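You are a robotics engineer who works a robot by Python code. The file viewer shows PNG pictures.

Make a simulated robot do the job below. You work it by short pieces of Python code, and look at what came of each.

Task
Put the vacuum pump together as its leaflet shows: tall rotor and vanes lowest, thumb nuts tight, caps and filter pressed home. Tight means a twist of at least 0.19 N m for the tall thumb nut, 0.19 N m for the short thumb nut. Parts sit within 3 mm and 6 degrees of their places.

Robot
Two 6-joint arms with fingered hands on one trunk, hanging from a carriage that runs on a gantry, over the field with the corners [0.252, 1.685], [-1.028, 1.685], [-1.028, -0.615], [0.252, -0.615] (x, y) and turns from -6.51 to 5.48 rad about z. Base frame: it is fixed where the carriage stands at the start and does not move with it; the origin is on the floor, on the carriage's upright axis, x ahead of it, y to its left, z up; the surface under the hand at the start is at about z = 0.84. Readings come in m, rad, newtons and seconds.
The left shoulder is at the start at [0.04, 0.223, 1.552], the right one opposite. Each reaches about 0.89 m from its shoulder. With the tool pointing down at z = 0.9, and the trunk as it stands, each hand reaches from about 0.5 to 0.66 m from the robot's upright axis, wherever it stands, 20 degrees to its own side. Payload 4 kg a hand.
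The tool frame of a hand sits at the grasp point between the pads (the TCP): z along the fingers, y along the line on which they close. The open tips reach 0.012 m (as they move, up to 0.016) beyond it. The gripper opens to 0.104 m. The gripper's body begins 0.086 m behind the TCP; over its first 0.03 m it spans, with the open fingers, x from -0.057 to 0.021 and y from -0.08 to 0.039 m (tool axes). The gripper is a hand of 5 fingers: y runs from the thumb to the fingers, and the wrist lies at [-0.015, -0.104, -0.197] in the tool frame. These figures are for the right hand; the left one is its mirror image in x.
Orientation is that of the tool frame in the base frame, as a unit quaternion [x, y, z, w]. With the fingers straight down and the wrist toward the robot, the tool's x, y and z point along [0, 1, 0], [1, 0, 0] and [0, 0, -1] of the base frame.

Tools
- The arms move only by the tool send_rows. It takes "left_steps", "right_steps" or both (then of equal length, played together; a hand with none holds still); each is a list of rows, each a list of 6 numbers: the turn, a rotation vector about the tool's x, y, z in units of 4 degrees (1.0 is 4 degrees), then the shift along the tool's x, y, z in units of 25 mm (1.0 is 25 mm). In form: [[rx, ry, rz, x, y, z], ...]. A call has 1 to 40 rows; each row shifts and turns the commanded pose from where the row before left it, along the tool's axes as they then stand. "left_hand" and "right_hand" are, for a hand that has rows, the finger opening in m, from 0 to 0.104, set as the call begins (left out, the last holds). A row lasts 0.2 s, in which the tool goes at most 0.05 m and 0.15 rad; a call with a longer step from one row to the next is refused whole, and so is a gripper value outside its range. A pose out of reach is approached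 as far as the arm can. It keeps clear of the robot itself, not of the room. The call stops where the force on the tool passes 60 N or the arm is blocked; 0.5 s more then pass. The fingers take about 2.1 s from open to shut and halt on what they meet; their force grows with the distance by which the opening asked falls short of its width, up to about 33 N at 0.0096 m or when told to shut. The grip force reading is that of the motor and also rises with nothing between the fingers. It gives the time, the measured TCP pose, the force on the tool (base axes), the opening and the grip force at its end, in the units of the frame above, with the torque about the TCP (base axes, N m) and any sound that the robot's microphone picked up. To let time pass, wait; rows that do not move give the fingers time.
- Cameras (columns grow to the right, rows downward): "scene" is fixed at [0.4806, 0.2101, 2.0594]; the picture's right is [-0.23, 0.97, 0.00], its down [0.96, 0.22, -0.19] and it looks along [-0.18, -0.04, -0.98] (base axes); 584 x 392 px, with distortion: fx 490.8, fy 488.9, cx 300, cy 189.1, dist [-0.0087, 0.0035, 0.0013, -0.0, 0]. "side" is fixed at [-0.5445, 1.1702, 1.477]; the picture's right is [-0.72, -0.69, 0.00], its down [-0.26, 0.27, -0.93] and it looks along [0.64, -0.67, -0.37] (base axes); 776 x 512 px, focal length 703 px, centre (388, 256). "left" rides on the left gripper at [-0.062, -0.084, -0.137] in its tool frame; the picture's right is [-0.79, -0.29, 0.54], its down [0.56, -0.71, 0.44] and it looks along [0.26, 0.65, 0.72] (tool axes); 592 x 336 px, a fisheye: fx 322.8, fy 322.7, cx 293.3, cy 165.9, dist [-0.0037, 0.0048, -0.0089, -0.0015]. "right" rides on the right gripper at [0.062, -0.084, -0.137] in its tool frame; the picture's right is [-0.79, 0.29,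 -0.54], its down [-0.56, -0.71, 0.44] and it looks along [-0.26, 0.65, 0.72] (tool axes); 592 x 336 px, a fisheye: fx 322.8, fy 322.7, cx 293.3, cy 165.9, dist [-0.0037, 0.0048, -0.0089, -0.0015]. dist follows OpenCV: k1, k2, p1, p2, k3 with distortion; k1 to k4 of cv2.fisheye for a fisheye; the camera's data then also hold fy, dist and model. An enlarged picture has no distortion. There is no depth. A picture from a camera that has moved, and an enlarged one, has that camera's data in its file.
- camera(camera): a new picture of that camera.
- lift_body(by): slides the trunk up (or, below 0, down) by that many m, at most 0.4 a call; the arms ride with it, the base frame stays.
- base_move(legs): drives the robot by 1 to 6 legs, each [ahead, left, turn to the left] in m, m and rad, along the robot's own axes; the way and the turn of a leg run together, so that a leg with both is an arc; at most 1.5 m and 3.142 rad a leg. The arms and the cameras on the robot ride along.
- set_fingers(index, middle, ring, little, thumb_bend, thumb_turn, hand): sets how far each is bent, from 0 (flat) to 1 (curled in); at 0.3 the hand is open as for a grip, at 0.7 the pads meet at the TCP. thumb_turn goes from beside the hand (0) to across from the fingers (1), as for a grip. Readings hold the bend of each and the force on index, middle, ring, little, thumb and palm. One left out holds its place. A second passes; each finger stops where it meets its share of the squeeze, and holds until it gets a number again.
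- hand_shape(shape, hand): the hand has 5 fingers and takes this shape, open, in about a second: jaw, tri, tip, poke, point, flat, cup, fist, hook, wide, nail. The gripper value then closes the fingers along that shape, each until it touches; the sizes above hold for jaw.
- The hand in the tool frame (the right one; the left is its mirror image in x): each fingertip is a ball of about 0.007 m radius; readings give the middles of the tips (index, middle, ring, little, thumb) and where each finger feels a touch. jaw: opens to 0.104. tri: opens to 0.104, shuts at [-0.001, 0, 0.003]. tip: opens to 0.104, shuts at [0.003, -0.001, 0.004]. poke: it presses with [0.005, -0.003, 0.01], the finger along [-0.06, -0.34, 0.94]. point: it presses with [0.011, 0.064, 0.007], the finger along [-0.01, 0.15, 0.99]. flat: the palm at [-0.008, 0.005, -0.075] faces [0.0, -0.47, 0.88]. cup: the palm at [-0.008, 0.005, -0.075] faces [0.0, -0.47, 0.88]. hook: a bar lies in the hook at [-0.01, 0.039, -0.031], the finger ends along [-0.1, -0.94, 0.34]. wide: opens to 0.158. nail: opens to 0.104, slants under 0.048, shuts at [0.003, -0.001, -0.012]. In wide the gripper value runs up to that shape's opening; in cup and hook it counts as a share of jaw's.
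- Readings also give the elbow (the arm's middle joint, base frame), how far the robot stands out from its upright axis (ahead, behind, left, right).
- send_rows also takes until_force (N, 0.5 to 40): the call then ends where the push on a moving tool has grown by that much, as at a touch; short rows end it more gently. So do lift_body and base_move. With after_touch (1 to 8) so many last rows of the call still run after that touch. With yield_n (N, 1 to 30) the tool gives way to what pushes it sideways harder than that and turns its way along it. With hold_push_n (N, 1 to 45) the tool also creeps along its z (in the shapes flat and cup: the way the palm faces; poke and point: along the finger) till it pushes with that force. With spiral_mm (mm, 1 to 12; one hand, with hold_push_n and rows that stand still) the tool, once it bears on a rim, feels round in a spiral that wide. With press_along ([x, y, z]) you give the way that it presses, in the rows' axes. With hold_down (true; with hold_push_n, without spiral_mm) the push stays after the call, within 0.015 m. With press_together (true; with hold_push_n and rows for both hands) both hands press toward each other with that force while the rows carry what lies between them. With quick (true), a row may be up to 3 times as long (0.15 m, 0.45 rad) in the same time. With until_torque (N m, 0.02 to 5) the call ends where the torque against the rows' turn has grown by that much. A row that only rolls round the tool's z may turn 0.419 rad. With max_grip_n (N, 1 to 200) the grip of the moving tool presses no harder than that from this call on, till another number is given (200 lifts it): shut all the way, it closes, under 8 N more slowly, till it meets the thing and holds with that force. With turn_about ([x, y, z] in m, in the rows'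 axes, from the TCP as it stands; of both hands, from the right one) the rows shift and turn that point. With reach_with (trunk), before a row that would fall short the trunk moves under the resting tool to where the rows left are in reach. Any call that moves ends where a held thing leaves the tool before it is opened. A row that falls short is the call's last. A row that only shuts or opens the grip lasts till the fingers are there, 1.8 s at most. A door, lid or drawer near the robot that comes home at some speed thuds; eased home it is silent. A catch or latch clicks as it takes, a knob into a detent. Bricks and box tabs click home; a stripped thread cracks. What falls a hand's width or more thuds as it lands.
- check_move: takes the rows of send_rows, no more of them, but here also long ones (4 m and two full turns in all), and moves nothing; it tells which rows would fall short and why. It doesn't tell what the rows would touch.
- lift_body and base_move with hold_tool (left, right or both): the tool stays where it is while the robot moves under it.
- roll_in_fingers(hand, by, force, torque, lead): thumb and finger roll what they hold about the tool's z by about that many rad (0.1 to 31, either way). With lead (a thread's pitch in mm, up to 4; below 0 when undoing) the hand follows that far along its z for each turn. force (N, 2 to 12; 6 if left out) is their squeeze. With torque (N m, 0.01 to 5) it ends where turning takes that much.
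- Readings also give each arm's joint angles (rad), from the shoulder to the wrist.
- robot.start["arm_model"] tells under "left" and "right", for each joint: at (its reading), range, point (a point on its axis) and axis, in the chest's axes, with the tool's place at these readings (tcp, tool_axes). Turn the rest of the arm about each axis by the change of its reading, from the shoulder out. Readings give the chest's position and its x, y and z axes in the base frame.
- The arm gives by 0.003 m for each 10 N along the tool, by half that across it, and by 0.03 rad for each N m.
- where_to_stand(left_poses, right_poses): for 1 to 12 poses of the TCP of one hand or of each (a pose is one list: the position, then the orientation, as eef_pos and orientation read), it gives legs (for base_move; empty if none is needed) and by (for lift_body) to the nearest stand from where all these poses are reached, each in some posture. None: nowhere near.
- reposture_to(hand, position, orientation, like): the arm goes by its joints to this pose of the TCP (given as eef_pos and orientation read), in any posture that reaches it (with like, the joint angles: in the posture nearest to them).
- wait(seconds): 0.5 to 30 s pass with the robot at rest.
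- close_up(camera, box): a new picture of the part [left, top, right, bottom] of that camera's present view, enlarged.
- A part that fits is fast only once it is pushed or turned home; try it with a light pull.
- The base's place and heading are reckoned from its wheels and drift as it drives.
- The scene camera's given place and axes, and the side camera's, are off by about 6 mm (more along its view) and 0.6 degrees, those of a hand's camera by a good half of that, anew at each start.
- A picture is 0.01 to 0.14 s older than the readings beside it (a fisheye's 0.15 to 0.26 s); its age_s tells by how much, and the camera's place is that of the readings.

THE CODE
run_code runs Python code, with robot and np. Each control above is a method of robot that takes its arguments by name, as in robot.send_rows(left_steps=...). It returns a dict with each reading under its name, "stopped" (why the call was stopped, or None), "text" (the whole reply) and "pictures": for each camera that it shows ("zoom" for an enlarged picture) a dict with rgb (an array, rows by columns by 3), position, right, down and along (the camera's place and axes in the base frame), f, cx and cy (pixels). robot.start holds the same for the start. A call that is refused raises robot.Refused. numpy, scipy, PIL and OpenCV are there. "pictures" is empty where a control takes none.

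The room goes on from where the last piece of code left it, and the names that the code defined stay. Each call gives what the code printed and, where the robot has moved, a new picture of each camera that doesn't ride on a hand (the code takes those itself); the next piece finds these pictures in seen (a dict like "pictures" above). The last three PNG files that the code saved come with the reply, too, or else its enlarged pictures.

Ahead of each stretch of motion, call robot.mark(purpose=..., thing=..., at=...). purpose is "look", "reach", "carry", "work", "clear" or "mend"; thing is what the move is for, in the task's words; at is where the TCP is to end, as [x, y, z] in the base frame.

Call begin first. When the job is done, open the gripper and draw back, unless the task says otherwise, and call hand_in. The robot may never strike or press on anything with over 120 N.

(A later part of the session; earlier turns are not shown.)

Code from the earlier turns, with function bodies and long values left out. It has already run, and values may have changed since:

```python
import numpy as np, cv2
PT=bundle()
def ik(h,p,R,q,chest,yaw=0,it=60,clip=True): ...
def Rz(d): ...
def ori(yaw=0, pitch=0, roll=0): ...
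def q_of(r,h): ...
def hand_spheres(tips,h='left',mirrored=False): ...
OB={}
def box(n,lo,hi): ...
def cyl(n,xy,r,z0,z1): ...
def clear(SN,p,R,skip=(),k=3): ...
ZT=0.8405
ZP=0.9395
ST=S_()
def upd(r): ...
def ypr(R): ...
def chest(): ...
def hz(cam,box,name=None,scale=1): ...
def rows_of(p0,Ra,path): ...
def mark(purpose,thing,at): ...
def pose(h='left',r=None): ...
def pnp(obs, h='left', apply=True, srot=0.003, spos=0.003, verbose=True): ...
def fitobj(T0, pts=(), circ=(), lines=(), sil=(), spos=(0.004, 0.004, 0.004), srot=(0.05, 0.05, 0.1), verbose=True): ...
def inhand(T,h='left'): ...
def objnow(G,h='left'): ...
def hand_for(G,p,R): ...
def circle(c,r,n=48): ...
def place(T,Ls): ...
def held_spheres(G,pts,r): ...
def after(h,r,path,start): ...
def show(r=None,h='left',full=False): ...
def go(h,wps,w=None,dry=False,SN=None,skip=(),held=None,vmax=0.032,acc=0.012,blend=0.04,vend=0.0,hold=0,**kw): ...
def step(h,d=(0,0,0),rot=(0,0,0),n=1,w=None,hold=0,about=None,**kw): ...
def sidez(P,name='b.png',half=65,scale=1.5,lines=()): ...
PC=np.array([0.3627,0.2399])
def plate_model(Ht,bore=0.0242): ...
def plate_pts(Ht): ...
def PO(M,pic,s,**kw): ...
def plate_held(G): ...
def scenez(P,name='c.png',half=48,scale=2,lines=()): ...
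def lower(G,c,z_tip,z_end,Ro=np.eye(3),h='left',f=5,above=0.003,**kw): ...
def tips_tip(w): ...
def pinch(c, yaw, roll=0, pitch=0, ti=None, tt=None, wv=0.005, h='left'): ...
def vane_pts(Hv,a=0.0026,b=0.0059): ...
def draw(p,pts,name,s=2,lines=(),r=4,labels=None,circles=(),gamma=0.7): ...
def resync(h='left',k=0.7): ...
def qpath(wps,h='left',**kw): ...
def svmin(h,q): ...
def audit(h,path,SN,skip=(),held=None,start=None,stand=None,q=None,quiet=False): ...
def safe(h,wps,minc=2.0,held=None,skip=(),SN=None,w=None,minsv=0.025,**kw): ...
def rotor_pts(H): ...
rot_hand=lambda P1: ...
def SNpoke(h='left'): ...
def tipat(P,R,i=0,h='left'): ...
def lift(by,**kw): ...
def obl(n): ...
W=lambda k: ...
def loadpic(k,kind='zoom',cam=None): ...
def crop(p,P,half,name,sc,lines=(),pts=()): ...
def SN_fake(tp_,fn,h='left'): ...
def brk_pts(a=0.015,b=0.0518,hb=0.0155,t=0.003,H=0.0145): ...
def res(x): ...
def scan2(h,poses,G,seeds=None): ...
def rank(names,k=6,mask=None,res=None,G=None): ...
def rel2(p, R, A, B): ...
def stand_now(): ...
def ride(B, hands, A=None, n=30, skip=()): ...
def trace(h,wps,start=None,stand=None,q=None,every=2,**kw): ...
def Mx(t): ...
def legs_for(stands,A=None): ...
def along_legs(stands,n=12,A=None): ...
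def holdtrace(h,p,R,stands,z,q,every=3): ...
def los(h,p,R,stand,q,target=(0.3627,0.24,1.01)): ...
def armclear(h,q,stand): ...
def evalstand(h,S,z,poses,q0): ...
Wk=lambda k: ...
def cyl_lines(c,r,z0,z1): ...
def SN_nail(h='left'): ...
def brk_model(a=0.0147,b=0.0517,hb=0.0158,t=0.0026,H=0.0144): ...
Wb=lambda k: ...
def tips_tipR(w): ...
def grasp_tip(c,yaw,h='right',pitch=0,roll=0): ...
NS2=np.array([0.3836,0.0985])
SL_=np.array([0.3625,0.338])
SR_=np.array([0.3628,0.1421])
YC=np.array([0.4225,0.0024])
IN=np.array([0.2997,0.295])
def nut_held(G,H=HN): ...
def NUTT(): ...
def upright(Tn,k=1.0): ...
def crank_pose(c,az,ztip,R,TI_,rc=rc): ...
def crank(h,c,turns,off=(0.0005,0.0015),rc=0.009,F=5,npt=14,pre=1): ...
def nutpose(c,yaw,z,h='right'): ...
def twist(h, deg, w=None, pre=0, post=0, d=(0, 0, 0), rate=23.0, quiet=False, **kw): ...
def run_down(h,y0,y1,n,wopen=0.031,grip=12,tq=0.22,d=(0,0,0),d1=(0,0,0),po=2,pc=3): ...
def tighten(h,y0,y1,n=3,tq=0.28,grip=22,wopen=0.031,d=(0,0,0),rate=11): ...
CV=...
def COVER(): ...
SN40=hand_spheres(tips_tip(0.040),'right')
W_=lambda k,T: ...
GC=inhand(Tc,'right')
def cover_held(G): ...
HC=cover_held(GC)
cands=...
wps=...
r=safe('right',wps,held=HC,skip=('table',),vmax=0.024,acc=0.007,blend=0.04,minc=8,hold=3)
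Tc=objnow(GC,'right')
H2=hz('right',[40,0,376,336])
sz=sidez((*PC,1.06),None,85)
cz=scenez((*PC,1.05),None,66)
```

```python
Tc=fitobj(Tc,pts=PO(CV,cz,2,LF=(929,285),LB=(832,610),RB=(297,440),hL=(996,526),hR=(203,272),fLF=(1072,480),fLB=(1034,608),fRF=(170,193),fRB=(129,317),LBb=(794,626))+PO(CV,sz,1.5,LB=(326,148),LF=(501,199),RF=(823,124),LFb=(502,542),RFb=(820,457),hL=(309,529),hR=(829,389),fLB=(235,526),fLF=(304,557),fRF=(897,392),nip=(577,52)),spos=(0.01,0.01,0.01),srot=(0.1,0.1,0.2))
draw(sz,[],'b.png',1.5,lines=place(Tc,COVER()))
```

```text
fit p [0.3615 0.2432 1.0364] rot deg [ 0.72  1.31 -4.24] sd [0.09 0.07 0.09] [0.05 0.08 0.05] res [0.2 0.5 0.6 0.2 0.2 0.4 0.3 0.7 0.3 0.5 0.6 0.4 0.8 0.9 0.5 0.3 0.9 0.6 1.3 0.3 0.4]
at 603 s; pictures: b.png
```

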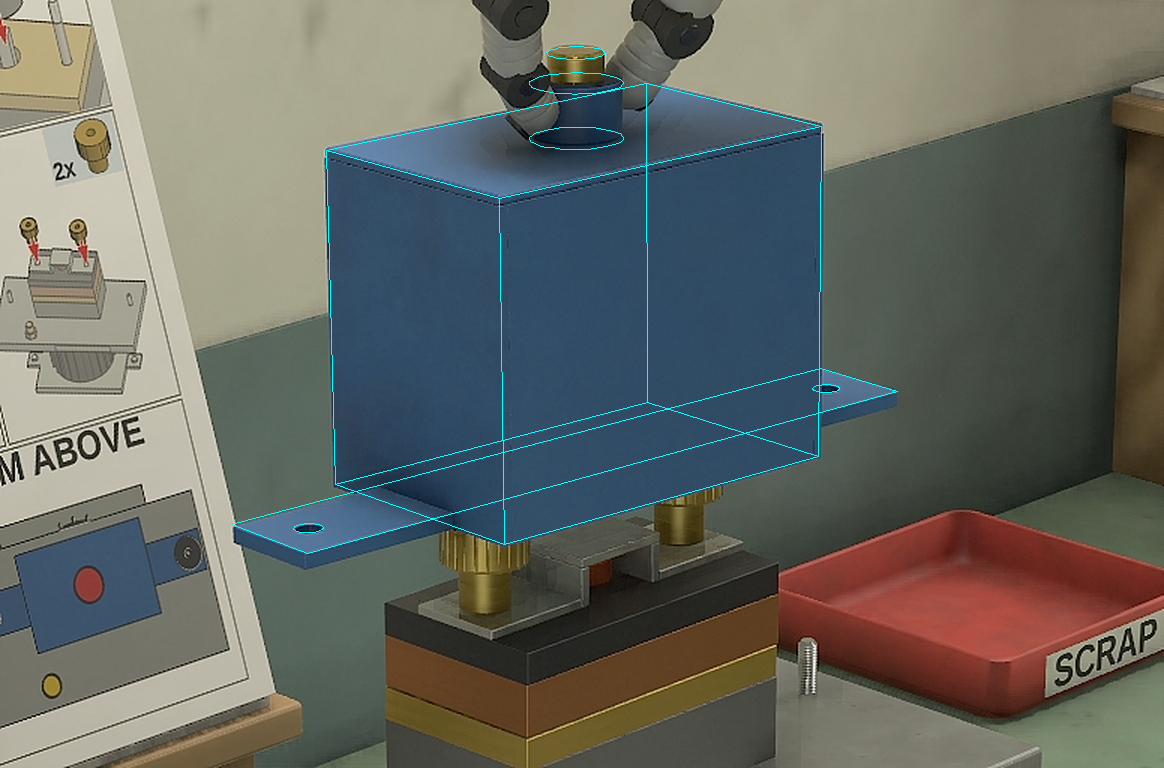

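```python
GC=inhand(Tc,'right'); I3=np.eye(3)
r=go('right',[hand_for(GC,(*PC,1.0365),I3),hand_for(GC,(*PC,0.965),I3)],vmax=0.006,acc=0.005,blend=0.002,until_force=2.5,hold=2); show(r,'right',True)
Tc=objnow(GC,'right')
SST=[circle([*SL_,0.9567],0.003),circle([*SR_,0.9567],0.003)]
sz=sidez((*PC,1.0),None,85); draw(sz,[],'b.png',1.5,lines=place(Tc,COVER())+SST)
cz=scenez((*PC,0.98),None,62); draw(cz,[],'c.png',2,lines=place(Tc,COVER())+SST)
```

```text
t 607.5 stop  | p [0.3602 0.2398 1.0788] ypr [ 77.61   1.8  -20.66] F [-0.4, 0.3, -4.7] M [0.03, -0.02, -0.03] w 0.0196 ff [17.3, 0.0, 0.0, 0.0, 17.8, 0.0]
  extra {'right_mean force': [0.36, -0.05, -4.11], 'right_touch': [[0.006, 0.0116, 0.0042], None, None, None, [-0.001, -0.0123, 0.0031]]}
  cur [0.3644 0.2403 1.0772] reading-cur mm [-4.2 -0.5  1.6] deg [-0.24  0.7   0.06]
t 607.5 stop  | p [0.3602 0.2398 1.0788] ypr [ 77.61   1.8  -20.66] F [-0.4, 0.3, -4.7] M [0.03, -0.02, -0.03] w 0.0196 ff [17.3, 0.0, 0.0, 0.0, 17.8, 0.0]
  tips [[0.0069, 0.016, 0.004], [-0.0102, -0.0011, -0.0591], [-0.0276, -0.0046, -0.0643], [-0.0428, -0.0073, -0.071], [0.0007, -0.0182, 0.0028]] bend [0.63, 1.0, 1.0, 1.0, 0.62, 1.0] q [0.215, 0.297, 0.0, 2.002, 0.3, -1.44, -0.473] chest [-0.2564, 0.0619, 1.4186]
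  extra {'right_mean force': [0.36, -0.05, -4.11], 'right_touch': [[0.006, 0.0116, 0.0042], None, None, None, [-0.001, -0.0123, 0.0031]]}
at 607 s; pictures: scene, side, b.png, c.png
```

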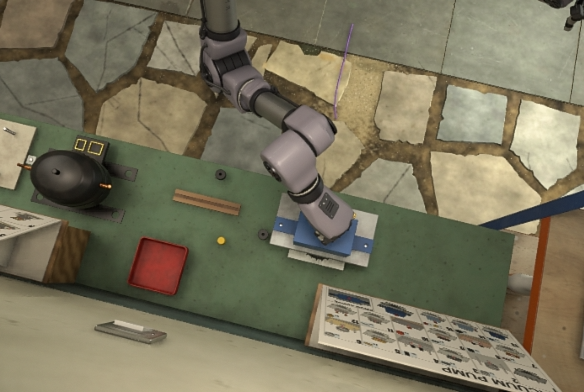

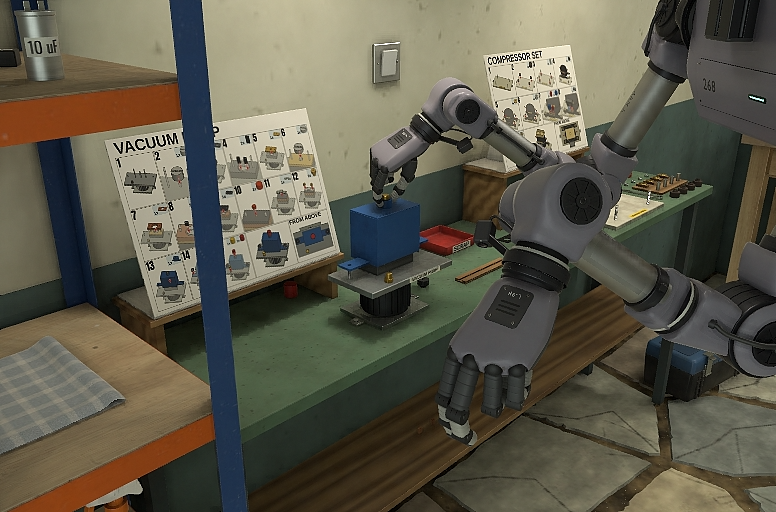

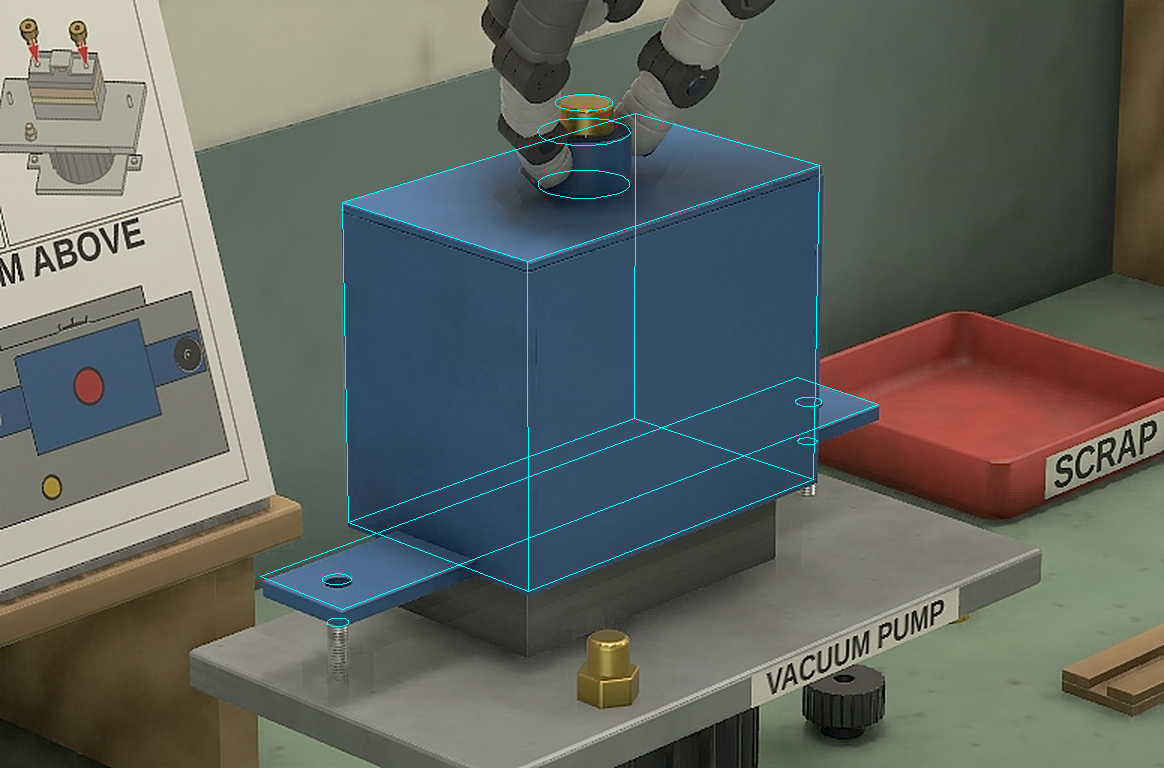

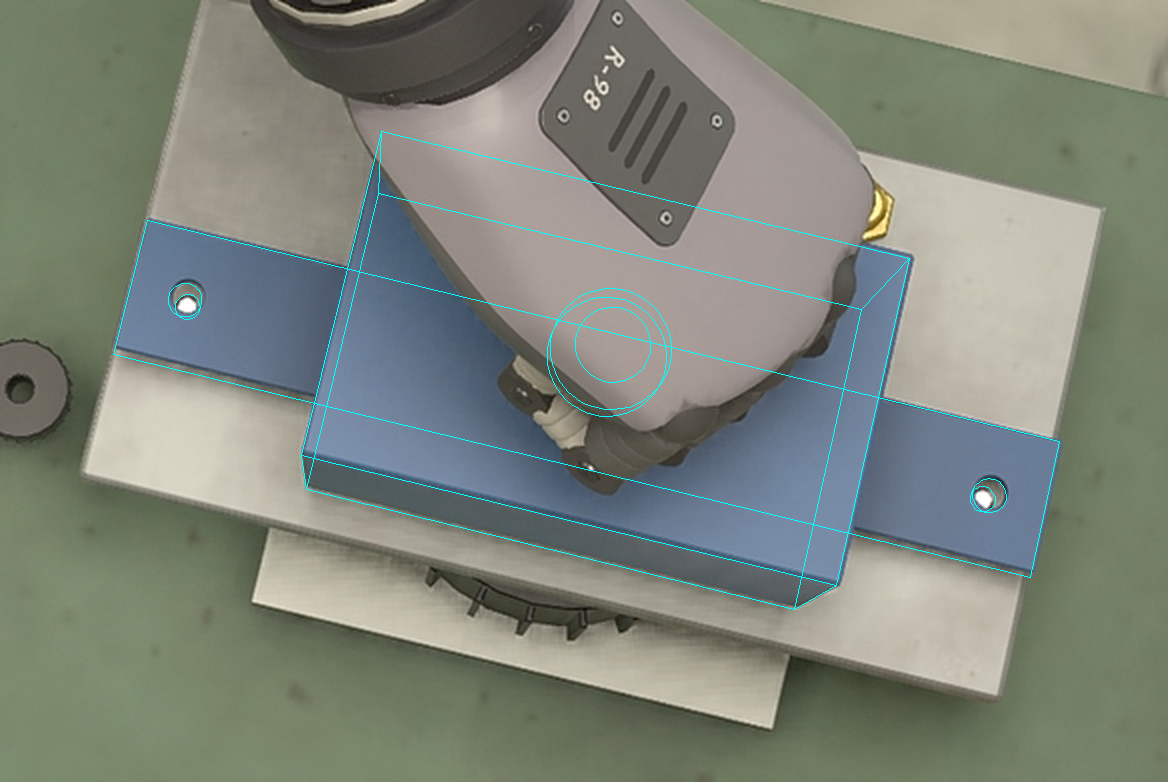

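```python
p0,Ra=pose('right')
path=[(p0+[0.0004,0,-d],Ra) for d in (0.003,0.006,0.008,0.010,0.013,0.017,0.021,0.0235,0.025,0.0265,0.028,0.0295)]
st=pose('right'); r=upd(robot.send_rows(right_steps=rows_of(*st,path),until_force=4.5)); after('right',r,path,st); show(r,'right',True)
TS=(np.array([*PC,ZP]),I3)
sz=sidez((*PC,0.99),None,85); draw(sz,[],'b.png',1.5,lines=place(TS,COVER())+SST)
cz=scenez((*PC,0.96),None,62); draw(cz,[],'c.png',2,lines=place(TS,COVER())+SST)
```

```text
t 610.3 stop stopped in row 12 (right hand): the force on the tool changed by as much as was asked; the commanded pose now lies on the row's line, as far along as  | p [0.3625 0.2401 1.0539] ypr [ 77.48   1.82 -20.68] F [0.7, 0.5, -1.3] M [0.03, -0.03, -0.02] w 0.0196 ff [17.5, 0.0, 0.1, 0.0, 17.9, 0.1]
  extra {'right_touch': [[0.0058, 0.0118, 0.0045], None, None, None, [0.0005, -0.0131, 0.0031]]}
  cur [0.3648 0.2403 1.0539] reading-cur mm [-2.3 -0.2  0. ] deg [-0.22  0.68 -0.06]
t 610.3 stop stopped in row 12 (right hand): the force on the tool changed by as much as was asked; the commanded pose now lies on the row's line, as far along as  | p [0.3625 0.2401 1.0539] ypr [ 77.48   1.82 -20.68] F [0.7, 0.5, -1.3] M [0.03, -0.03, -0.02] w 0.0196 ff [17.5, 0.0, 0.1, 0.0, 17.9, 0.1]
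  tips [[0.0069, 0.016, 0.004], [-0.0102, -0.0011, -0.0591], [-0.0276, -0.0046, -0.0643], [-0.0428, -0.0073, -0.071], [0.0007, -0.0182, 0.0028]] bend [0.63, 1.0, 1.0, 1.0, 0.62, 1.0] q [0.182, 0.286, 0.0, 1.962, 0.29, -1.368, -0.49] chest [-0.2563, 0.0619, 1.4186]
  extra {'right_touch': [[0.0058, 0.0118, 0.0045], None, None, None, [0.0005, -0.0131, 0.0031]]}
at 610 s; pictures: scene, side, b.png, c.png
```

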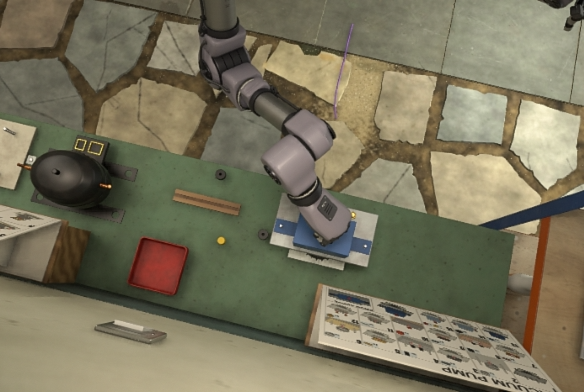

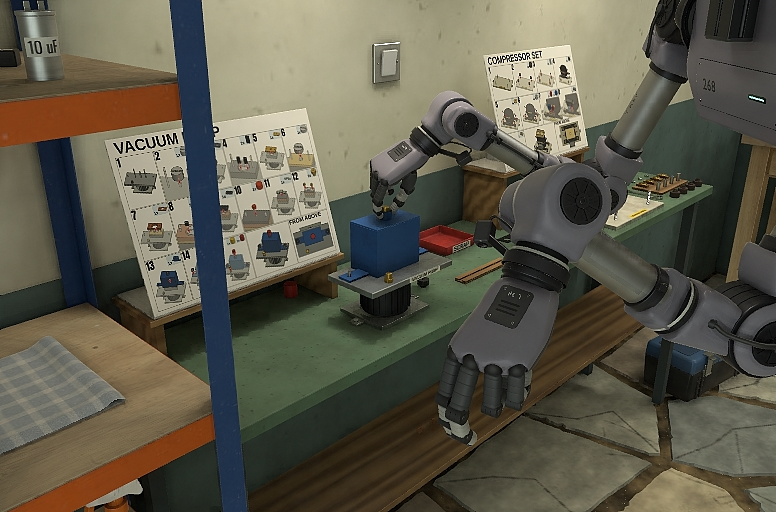

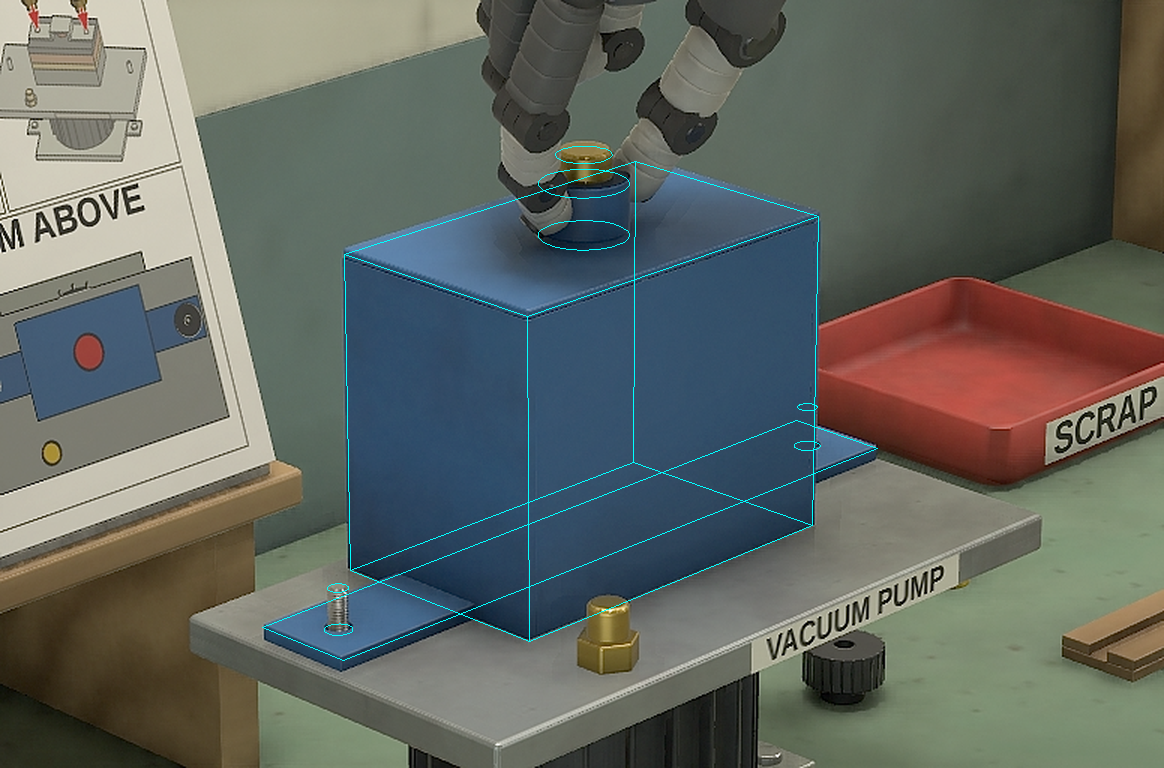

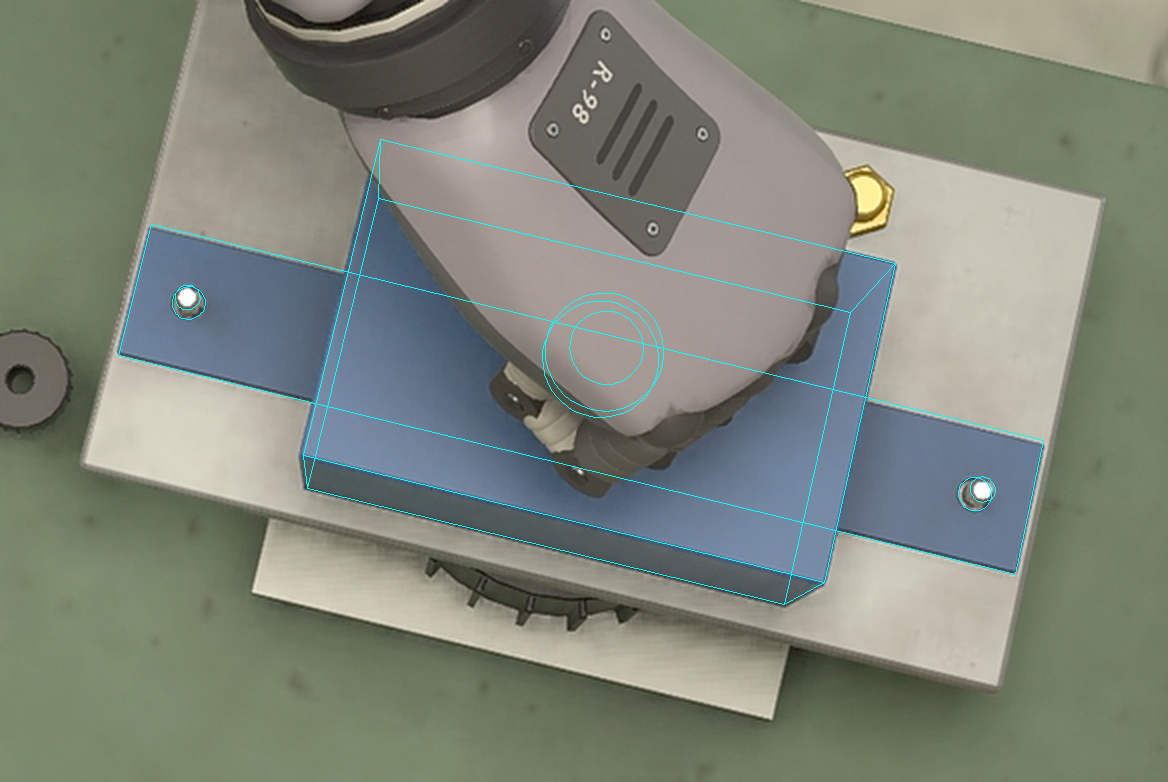

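```python
ZF=0.944; ZCV=ZP+0.097
for k in ('stack','brk','brkhat','nutL','nutR','studL','studR'): OB.pop(k,None)
box('cover',(PC[0]-0.0368,PC[1]-0.0597,ZP),(PC[0]+0.0368,PC[1]+0.0597,ZCV)); cyl('cnip',PC,0.013,ZCV,ZCV+0.0245)
box('flange',(PC[0]-0.0165,PC[1]-0.112,ZP),(PC[0]+0.0165,PC[1]+0.112,ZF))
SN34=hand_spheres(tips_tip(0.034),'right')
AP=np.array([0.0035,-0.0006,0.0036])
def pinch_pose(c,z,yaw,roll=0,pitch=0,h='right'):
    R=ori(yaw,pitch,roll); return np.array([c[0],c[1],z])-R@(AP*[1 if h=='right' else -1,1,1]),R
for ro in (0,10,15,20,25):
    q=q_of(ST.last,'right'); L=[]
    for y in (0,15,30,40,50,60,30,0,-20,-40,-50,-60,-70,-80):
        p,R=pinch_pose(SR_,0.957,y,ro); q,e,m,pt=ik('right',p,R,q,*chest()); c=clear(SN34,p,R,skip=('sstudR','flange','plate'),k=1)[0]
        if y not in (0,15,-20): L.append('%d:%.0f%s/m%.2f/s%.2f'%(y,c[0],c[2],m.min() if e<5e-4 else -1,svmin('right',q)))
    print(ro,' '.join(L[:4]+L[5:]))
for ro in (0,15,20):
    for y in (-10,0,10): print(ro,y,[clear(SN40,*pinch_pose(NS2,z,y,ro),skip=('nutS2',),k=2) for z in (0.853,0.90,0.94)])
```

```text
0 30:2i1/m0.60/s0.12 40:-3i1/m0.64/s0.11 50:-7i1/m0.65/s0.11 60:-10i1/m0.67/s0.11 -40:4t0/m0.28/s0.14 -50:0t0/m0.21/s0.14 -60:-2t0/m0.12/s0.14 -70:-4t0/m0.04/s0.13 -80:-6t0/m-1.00/s0.12
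10 30:8i1/m0.64/s0.11 40:3i1/m0.66/s0.11 50:-2i1/m0.69/s0.11 60:-6i1/m0.74/s0.11 -40:14t0/m0.29/s0.14 -50:9t0/m0.26/s0.14 -60:4t0/m0.24/s0.15 -70:0t0/m0.15/s0.14 -80:-3t0/m0.07/s0.14
15 30:11i1/m0.65/s0.11 40:5i1/m0.68/s0.11 50:-0i1/m0.72/s0.11 60:-5i1/m0.78/s0.10 -40:17tT/m0.30/s0.14 -50:13t0/m0.26/s0.14 -60:8t0/m0.24/s0.15 -70:2t0/m0.21/s0.14 -80:-2t0/m0.12/s0.14
20 30:12i2/m0.66/s0.11 40:8i1/m0.70/s0.10 50:2i1/m0.76/s0.10 60:-3i1/m0.84/s0.10 -40:17tT/m0.30/s0.13 -50:14tT/m0.26/s0.14 -60:11t1/m0.23/s0.14 -70:4t0/m0.21/s0.15 -80:-2t0/m0.18/s0.14
25 30:13i2/m0.68/s0.10 40:9i2/m0.74/s0.09 50:4i1/m0.81/s0.09 60:-1i1/m0.91/s0.09 -40:17tT/m0.31/s0.13 -50:14tT/m0.26/s0.14 -60:11tT/m0.22/s0.14 -70:7t0/m0.19/s0.14 -80:-0t0/m0.18/s0.14
0 -10 [[(2.8, 'cover', 'cam'), (4.7, 'plate', 't0')], [(7.1, 'cover', 'cam'), (11.4, 'plate', 't1')], [(18.3, 'plate', 't2'), (19.1, 'flange', 't2')]]
0 0 [[(5.1, 'table', 'iT'), (8.7, 'plate', 'palm')], [(16.1, 'plate', 't1'), (17.1, 'flange', 't1')], [(16.5, 'plate', 'iT'), (23.7, 'flange', 't2')]]
0 10 [[(3.6, 'plate', 'i0'), (5.1, 'table', 'iT')], [(11.2, 'plate', 'i1'), (21.8, 'flange', 't1')], [(11.6, 'plate', 'i2'), (28.2, 'flange', 't2')]]
15 -10 [[(4.7, 'table', 'tT'), (25.7, 'plate', 't0')], [(20.5, 'plate', 't1'), (23.3, 'flange', 't1')], [(18.7, 'plate', 'tT'), (20.4, 'flange', 'tT')]]
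15 0 [[(4.7, 'table', 'tT'), (28.7, 'plate', 'i0')], [(22.4, 'plate', 'i1'), (28.1, 'flange', 't1')], [(16.7, 'plate', 'iT'), (25.2, 'flange', 'tT')]]
15 10 [[(4.7, 'table', 'tT'), (23.6, 'plate', 'i0')], [(16.8, 'plate', 'i1'), (32.7, 'flange', 't1')], [(11.9, 'plate', 'iT'), (29.5, 'flange', 'iT')]]
20 -10 [[(4.3, 'table', 'tT'), (31.6, 'plate', 't0')], [(22.4, 'plate', 't2'), (26.4, 'flange', 't1')], [(18.7, 'plate', 'tT'), (20.4, 'flange', 'tT')]]
20 0 [[(4.3, 'table', 'tT'), (31.9, 'ycap', 'l1')], [(23.9, 'plate', 'i1'), (31.3, 'flange', 't1')], [(16.8, 'plate', 'iT'), (25.2, 'flange', 'tT')]]
20 10 [[(4.3, 'table', 'tT'), (29.8, 'plate', 'i0')], [(18.4, 'plate', 'i1'), (35.6, 'flange', 't1')], [(12.0, 'plate', 'iT'), (29.5, 'flange', 'iT')]]
at 610 s; pictures: none, as the robot has not moved
```

```python
p0,Ra=pose('right'); ST.cur['right']=(np.r_[p0[:2],1.052],Ra); p0,Ra=pose('right')
mark('clear','blue cover',p0+[0,0,0.035])
r=safe('right',[(p0+[0,0,0.035],Ra)],w=0.040,SN=SN40,skip=('cover',),pre=2,vend=0.02,minc=1.5)
pg,Rg=pinch_pose(NS2,0.8528,0,20)
mark('reach','short thumb nut',pg)
wps=[((0.38,0.115,1.085),ori(25,0,8)),(pg+[0,-0.006,0.12],Rg),(pg+[0,0,0.026],Rg)]
r=safe('right',wps,SN=SN40,hold=2,acc=0.015,minc=8); show(r,'right',True)
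HS=0.0175
def NUTS(): return [circle([0,0,HS],0.0133),circle([0,0,0.0053],0.0133),circle([0,0,0],0.0075),circle([0,0,HS],0.0033)]
H1=hz('right',[140,100,376,336]); draw(H1,[PT['cRF'],PT['cRB'],(*SR_,0.9567),(*YC,0.8555)],'a.png',1.5,lines=place((np.array([*NS2,ZT]),I3),NUTS()))
sz=sidez((*NS2,0.865),None,25); draw(sz,[],'b.png',1.5,lines=place((np.array([*NS2,ZT]),I3),NUTS()))
sz2=sidez((*PC,0.99),None,85); draw(sz2,[],'c.png',1.5,lines=place(TS,COVER())+SST)
```

```text
rows 3 ik err 0.0000 margin 0.46 dq 0.05 sv 0.103@2 clear [(4.2, 'cnip', 't2', 0), (96.8, 'flange', 'iT', 0), (101.3, 'plate', 'iT', 0), (101.5, 'inlet', 'iT', 0)] arm (155.3, 'cover', 'arm')
t 612.8 stop  | p [0.3618 0.2393 1.089 ] ypr [ 77.66   1.48 -21.06] F [-0.1, -1.0, 0.2] M [0.0, -0.03, -0.01] w 0.0403 ff [0.0, 0.0, 0.1, 0.0, 0.0, 0.0]
  cur [0.3648 0.2403 1.087 ] reading-cur mm [-3. -1.  2.] deg [-0.64  0.39  0.1 ]
rows 20 ik err 0.0000 margin 0.38 dq 0.17 sv 0.046@10 clear [(14.2, 'cnip', 'iT', 1), (17.4, 'nutS2', 'tT', 19), (19.7, 'plate', 'iT', 17), (29.2, 'flange', 'tT', 16)] arm (116.6, 'plate', 'arm')
t 617.3 stop  | p [0.3819 0.0926 0.8856] ypr [-0.07 -0.09 19.79] F [0.3, 0.3, 0.7] M [-0.01, -0.02, 0.03] w 0.0403 ff [0.1, 0.0, 0.0, 0.0, 0.0, 0.0]
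  extra {'right_mean force': [0.26, 0.44, 0.14]}
  cur [0.3842 0.094  0.881 ] reading-cur mm [-2.3 -1.4  4.6] deg [-0.21  0.09 -0.07]
t 617.3 stop  | p [0.3819 0.0926 0.8856] ypr [-0.07 -0.09 19.79] F [0.3, 0.3, 0.7] M [-0.01, -0.02, 0.03] w 0.0403 ff [0.1, 0.0, 0.0, 0.0, 0.0, 0.0]
  tips [[0.0079, 0.027, 0.0039], [-0.0093, -0.0037, -0.0466], [-0.026, -0.007, -0.0565], [-0.0419, -0.0103, -0.0625], [0.0011, -0.0277, 0.0028]] bend [0.55, 0.93, 0.95, 0.96, 0.54, 1.0] q [-0.225, 0.469, 0.0, 1.648, 0.031, -0.803, 1.22] chest [-0.2562, 0.0619, 1.4186]
  extra {'right_mean force': [0.26, 0.44, 0.14]}
at 617 s; pictures: scene, side, a.png, b.png, c.png
```

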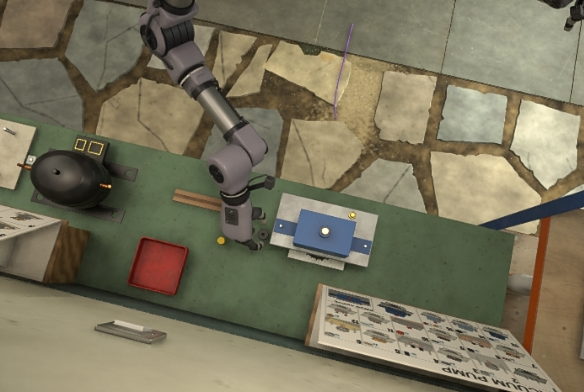

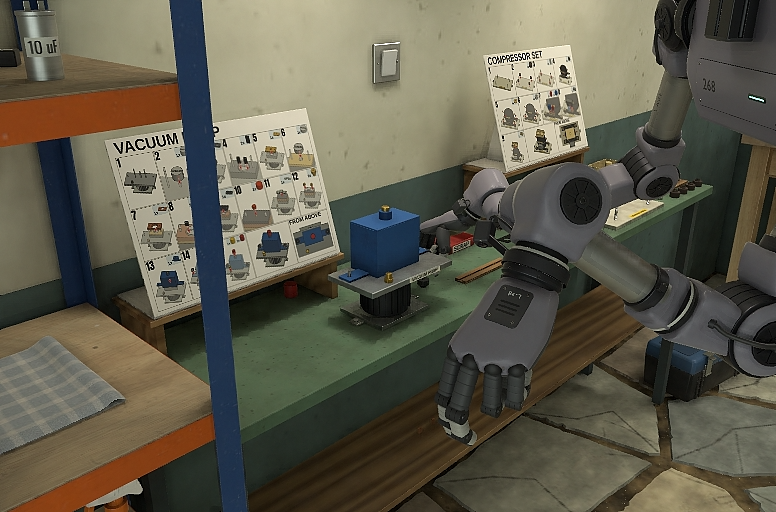

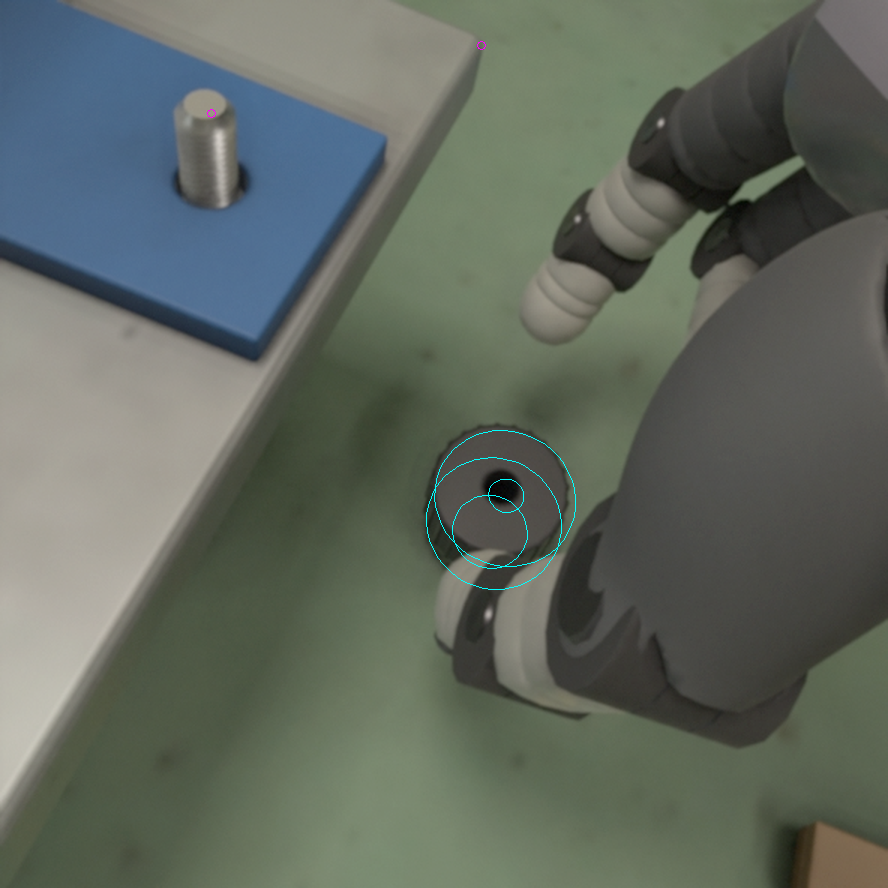

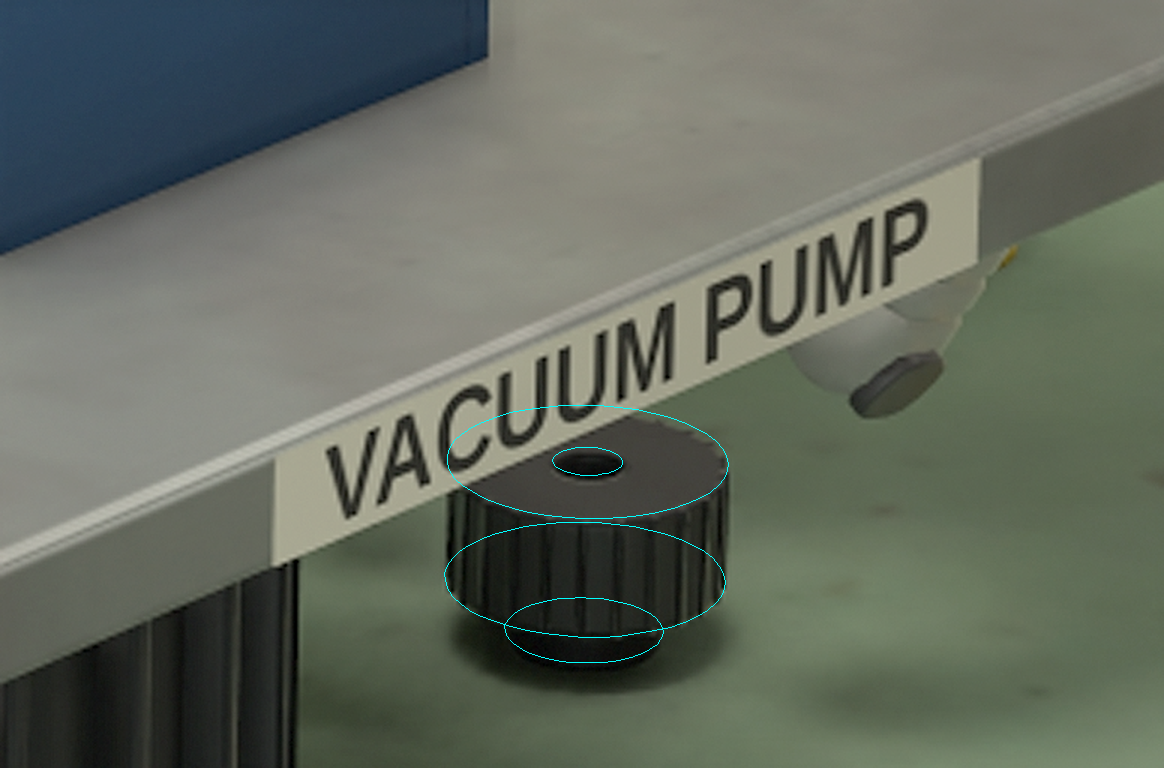

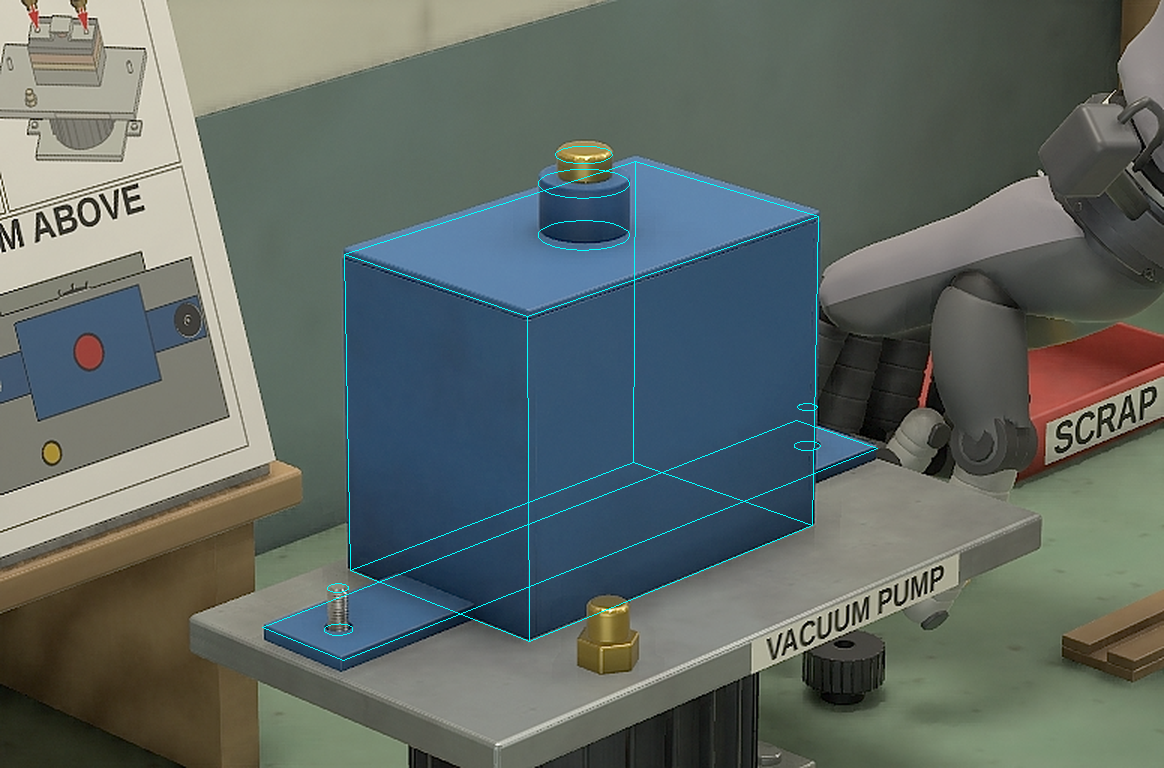

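```python
HS=0.0178; ZCV=ZP+0.098
pnp([(H1,1.5,{(*NS2,0.8577):(502.5,488.5),(*SR_,0.9567):(205,104),'cRB':(481,41),(*SR_,ZF):(211,185)})],h='right',spos=0.003,srot=0.003)
r=safe('right',[(pg+[0,0,0.008],Rg),(pg,Rg)],skip=('nutS2',),minc=2,vmax=0.01,acc=0.006,blend=0.005,until_force=4)
print(r['stopped'])
r=step('right',w=0.0,hold=4,max_grip_n=10); show(r,'right',True)
H2=hz('right',[215,180,315,280]); draw(H2,[],'a.png',1.5,lines=place((np.array([*NS2,0.84]),I3),NUTS()))
sz=sidez((*NS2,0.855),None,25); draw(sz,[],'b.png',1.5,lines=place((np.array([*NS2,0.84]),I3),NUTS()))
```

```text
pnp shift mm [-1.05 -1.01  0.17] deg [-0.03  0.05  0.06] vs reading [ 1.2  0.4 -4.4] [ 0.18 -0.04  0.12] [((np.float64(0.3836), np.float64(0.0985), 0.8577), 0.22), ((np.float64(0.3628), np.float64(0.1421), 0.9567), 0.23), ('cRB', 0.49), ((np.float64(0.3628), np.float64(0.1421), 0.944), 0.1)]
rows 5 ik err 0.0000 margin 0.59 dq 0.03 sv 0.108@4 clear [(4.2, 'table', 'tT', 4), (31.0, 'plate', 'i1', 0), (32.3, 'ycap', 'l1', 4), (35.8, 'flange', 't1', 0)] arm (98.7, 'plate', 'arm')
t 619.1 stop  | p [0.3824 0.0936 0.8584] ypr [-0.23 -0.12 19.79] F [0.1, -0.6, 0.6] M [-0.01, -0.02, 0.02] w 0.0403 ff [0.1, 0.0, 0.0, 0.0, 0.1, 0.1]
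  cur [0.3842 0.094  0.855 ] reading-cur mm [-1.8 -0.4  3.4] deg [-0.21  0.12 -0.23]
None
t 621.2 stop  | p [0.3823 0.0937 0.8585] ypr [-0.23 -0.12 19.79] F [-0.9, 0.3, -0.2] M [0.03, -0.03, -0.01] w 0.0171 ff [10.5, 0.0, 0.0, 0.1, 10.6, 0.0]
  extra {'right_mean force': [0.05, 0.14, 0.24], 'right_touch': [[0.0066, 0.0091, 0.0046], None, None, None, [-0.0006, -0.0147, 0.0034]]}
  cur [0.3842 0.094  0.855 ] reading-cur mm [-1.9 -0.3  3.5] deg [-0.21  0.12 -0.23]
t 621.2 stop  | p [0.3823 0.0937 0.8585] ypr [-0.23 -0.12 19.79] F [-0.9, 0.3, -0.2] M [0.03, -0.03, -0.01] w 0.0171 ff [10.5, 0.0, 0.0, 0.1, 10.6, 0.0]
  tips [[0.0071, 0.0139, 0.0035], [-0.0095, -0.0025, -0.0549], [-0.0267, -0.0066, -0.0627], [-0.0418, -0.0086, -0.0678], [-0.0011, -0.0191, 0.0022]] bend [0.65, 0.99, 1.0, 1.0, 0.62, 1.0] q [-0.195, 0.428, 0.0, 1.552, 0.005, -0.733, 1.199] chest [-0.2562, 0.0619, 1.4186]
  extra {'right_mean force': [0.05, 0.14, 0.24], 'right_touch': [[0.0066, 0.0091, 0.0046], None, None, None, [-0.0006, -0.0147, 0.0034]]}
at 621 s; pictures: scene, side, a.png, b.png
```

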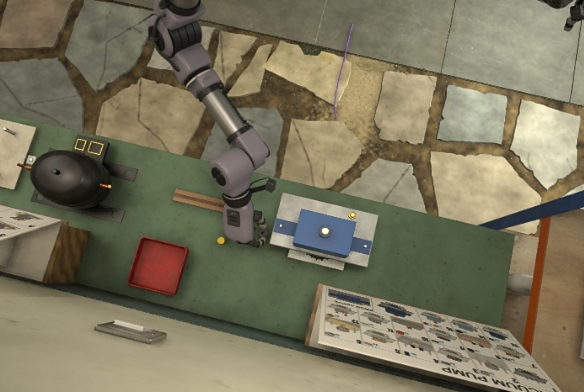

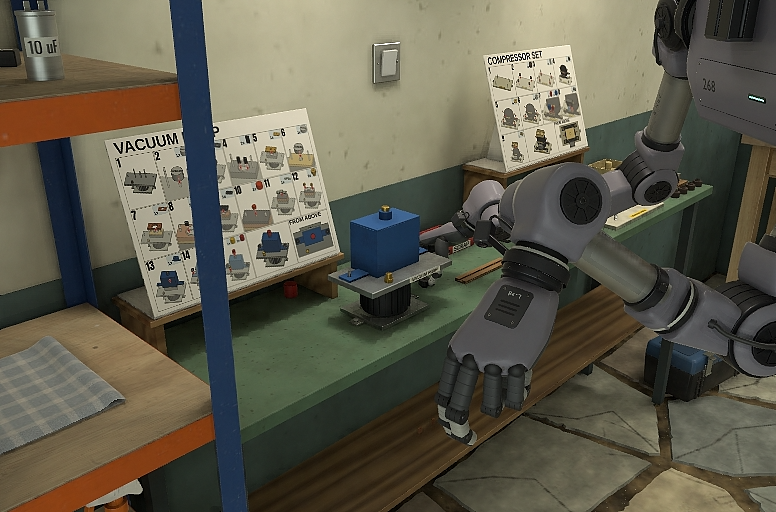

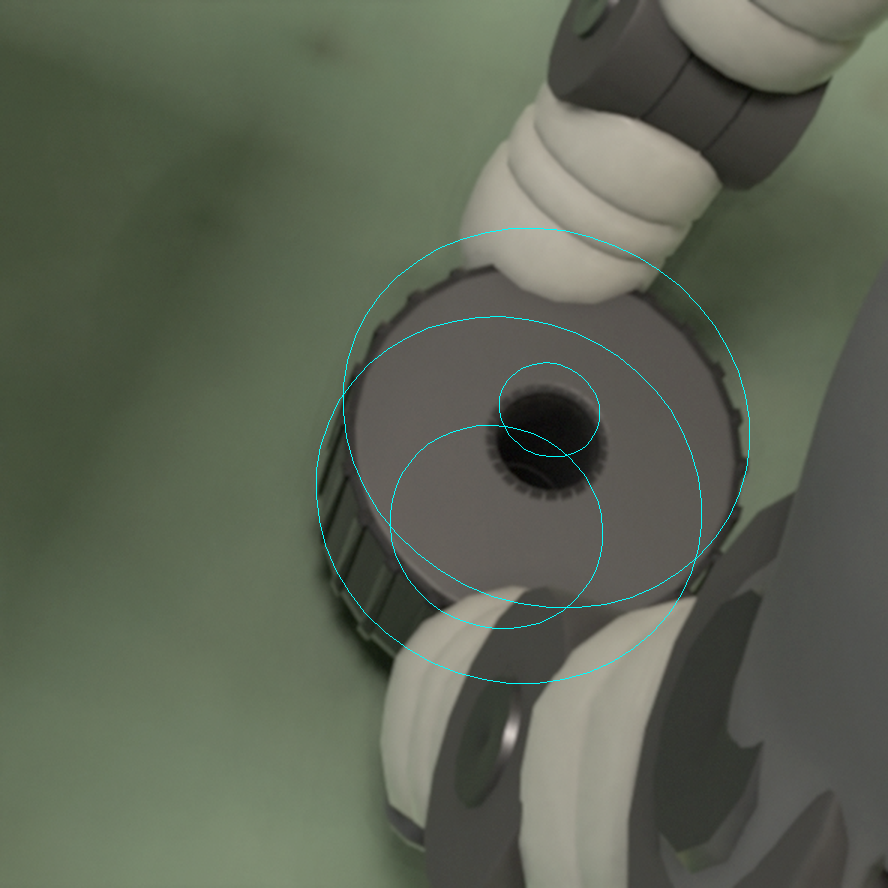

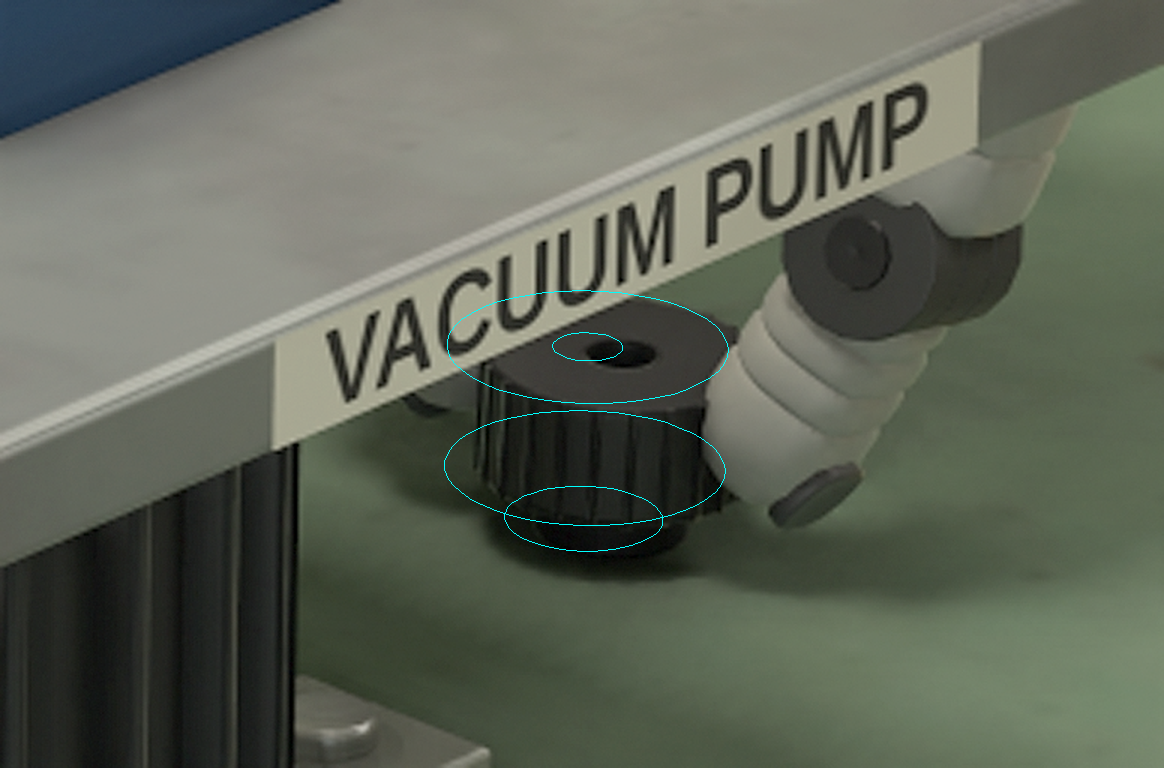

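```python
RH=0.0131
T=fitobj((np.array([*NS2,0.84]),I3),pts=[(H2,1.5,(0,0,HS),(547,441)),(sz,1.5,(0,0,HS),(621,354))],
 circ=[(H2,1.5,(0,0,HS),RH,[(349,420),(374,345),(440,282),(743,440),(717,360),(375,520),(430,590)]),(H2,1.5,(0,0,0.0055),RH,[(320,530),(335,595),(370,645)]),(sz,1.5,(0,0,HS),RH,[(600,408),(520,389),(700,406)]),(sz,1.5,(0,0,0.0055),RH,[(600,524),(520,507),(700,519)])],
 sil=[(sz,1.5,(0,0,0),0.0134,[(476,390),(474,460)])],spos=(0.005,0.005,0.002),srot=(0.08,0.08,0.001))
print('tilt',T[1][:,2]); GN=inhand(T,'right'); OB.pop('nutS2',None)
draw(H2,[],'c.png',1.5,lines=place(T,NUTS()))
Ru=upright(T,1.0); ph,Rh=hand_for(GN,(*SR_,0.9567+0.006),Ru); print(ph,ypr(Rh))
p0,Ra=pose('right')
wps=[(p0+[-0.004,-0.004,0.10],Ra),(ph+[0.006,-0.02,0.022],Rh),(ph+[0,0,0.012],Rh),(ph,Rh)]
mark('carry','short thumb nut',ph-[0,0,0.014])
r=safe('right',wps,held=held_spheres(GN,[(0,0,0.007)]+[(0.007*np.cos(a),0.007*np.sin(a),0.0115) for a in np.linspace(0,6.28,9)],0.0065),skip=('table',),minc=4,hold=2,blend=0.02)
Tn=objnow(GN,'right')
H3=hz('right',[110,70,376,336]); draw(H3,[PT['cRB'],PT['cRF'],(*SR_,ZF)],'a.png',1.5,lines=place(Tn,NUTS())+place(TS,COVER()))
cz=scenez((*SR_,0.97),None,25); draw(cz,[],'b.png',2,lines=place(Tn,NUTS())+SST)
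```

```text
fit p [0.3813 0.0975 0.84  ] rot deg [ 0.33 -0.81 -0.  ] sd [0.26 0.22 0.18] [0.8  0.98 0.06] res [ 0.6  0.6  0.   0.2  0.4 -0.4  0.1 -0.6 -0.6  0.   0.  -0.2  0.1  0.   0.6 -0.2 -0.2  0.2 -0.4 -0.4]
tilt [-0.0141 -0.0058  0.9999]
[0.3659 0.1387 0.9776] [-0.0024 -0.8068 19.6662]
rows 9 ik err 0.0000 margin 0.53 dq 0.10 sv 0.098@5 clear [(6.2, 'sstudR', 'held', 8), (17.0, 'plate', 'held', 4), (17.8, 'flange', 'held', 4), (24.8, 'cover', 'held', 8)] arm (102.7, 'plate', 'arm')
t 623.5 stop  | p [0.363  0.139  0.9797] ypr [-0.11 -1.25 19.62] F [0.2, -0.2, -0.3] M [0.01, 0.04, -0.02] w 0.0172 ff [10.5, 0.0, 0.0, 0.0, 10.5, 0.0]
  extra {'right_mean force': [-0.32, 0.21, 0.07], 'right_touch': [[0.0058, 0.0087, 0.0045], None, None, None, [0.0, -0.0145, 0.0031]]}
  cur [0.3659 0.1387 0.9776] reading-cur mm [-2.9  0.3  2.1] deg [-0.05  0.45 -0.11]
at 624 s; pictures: scene, side, c.png, a.png, b.png
```

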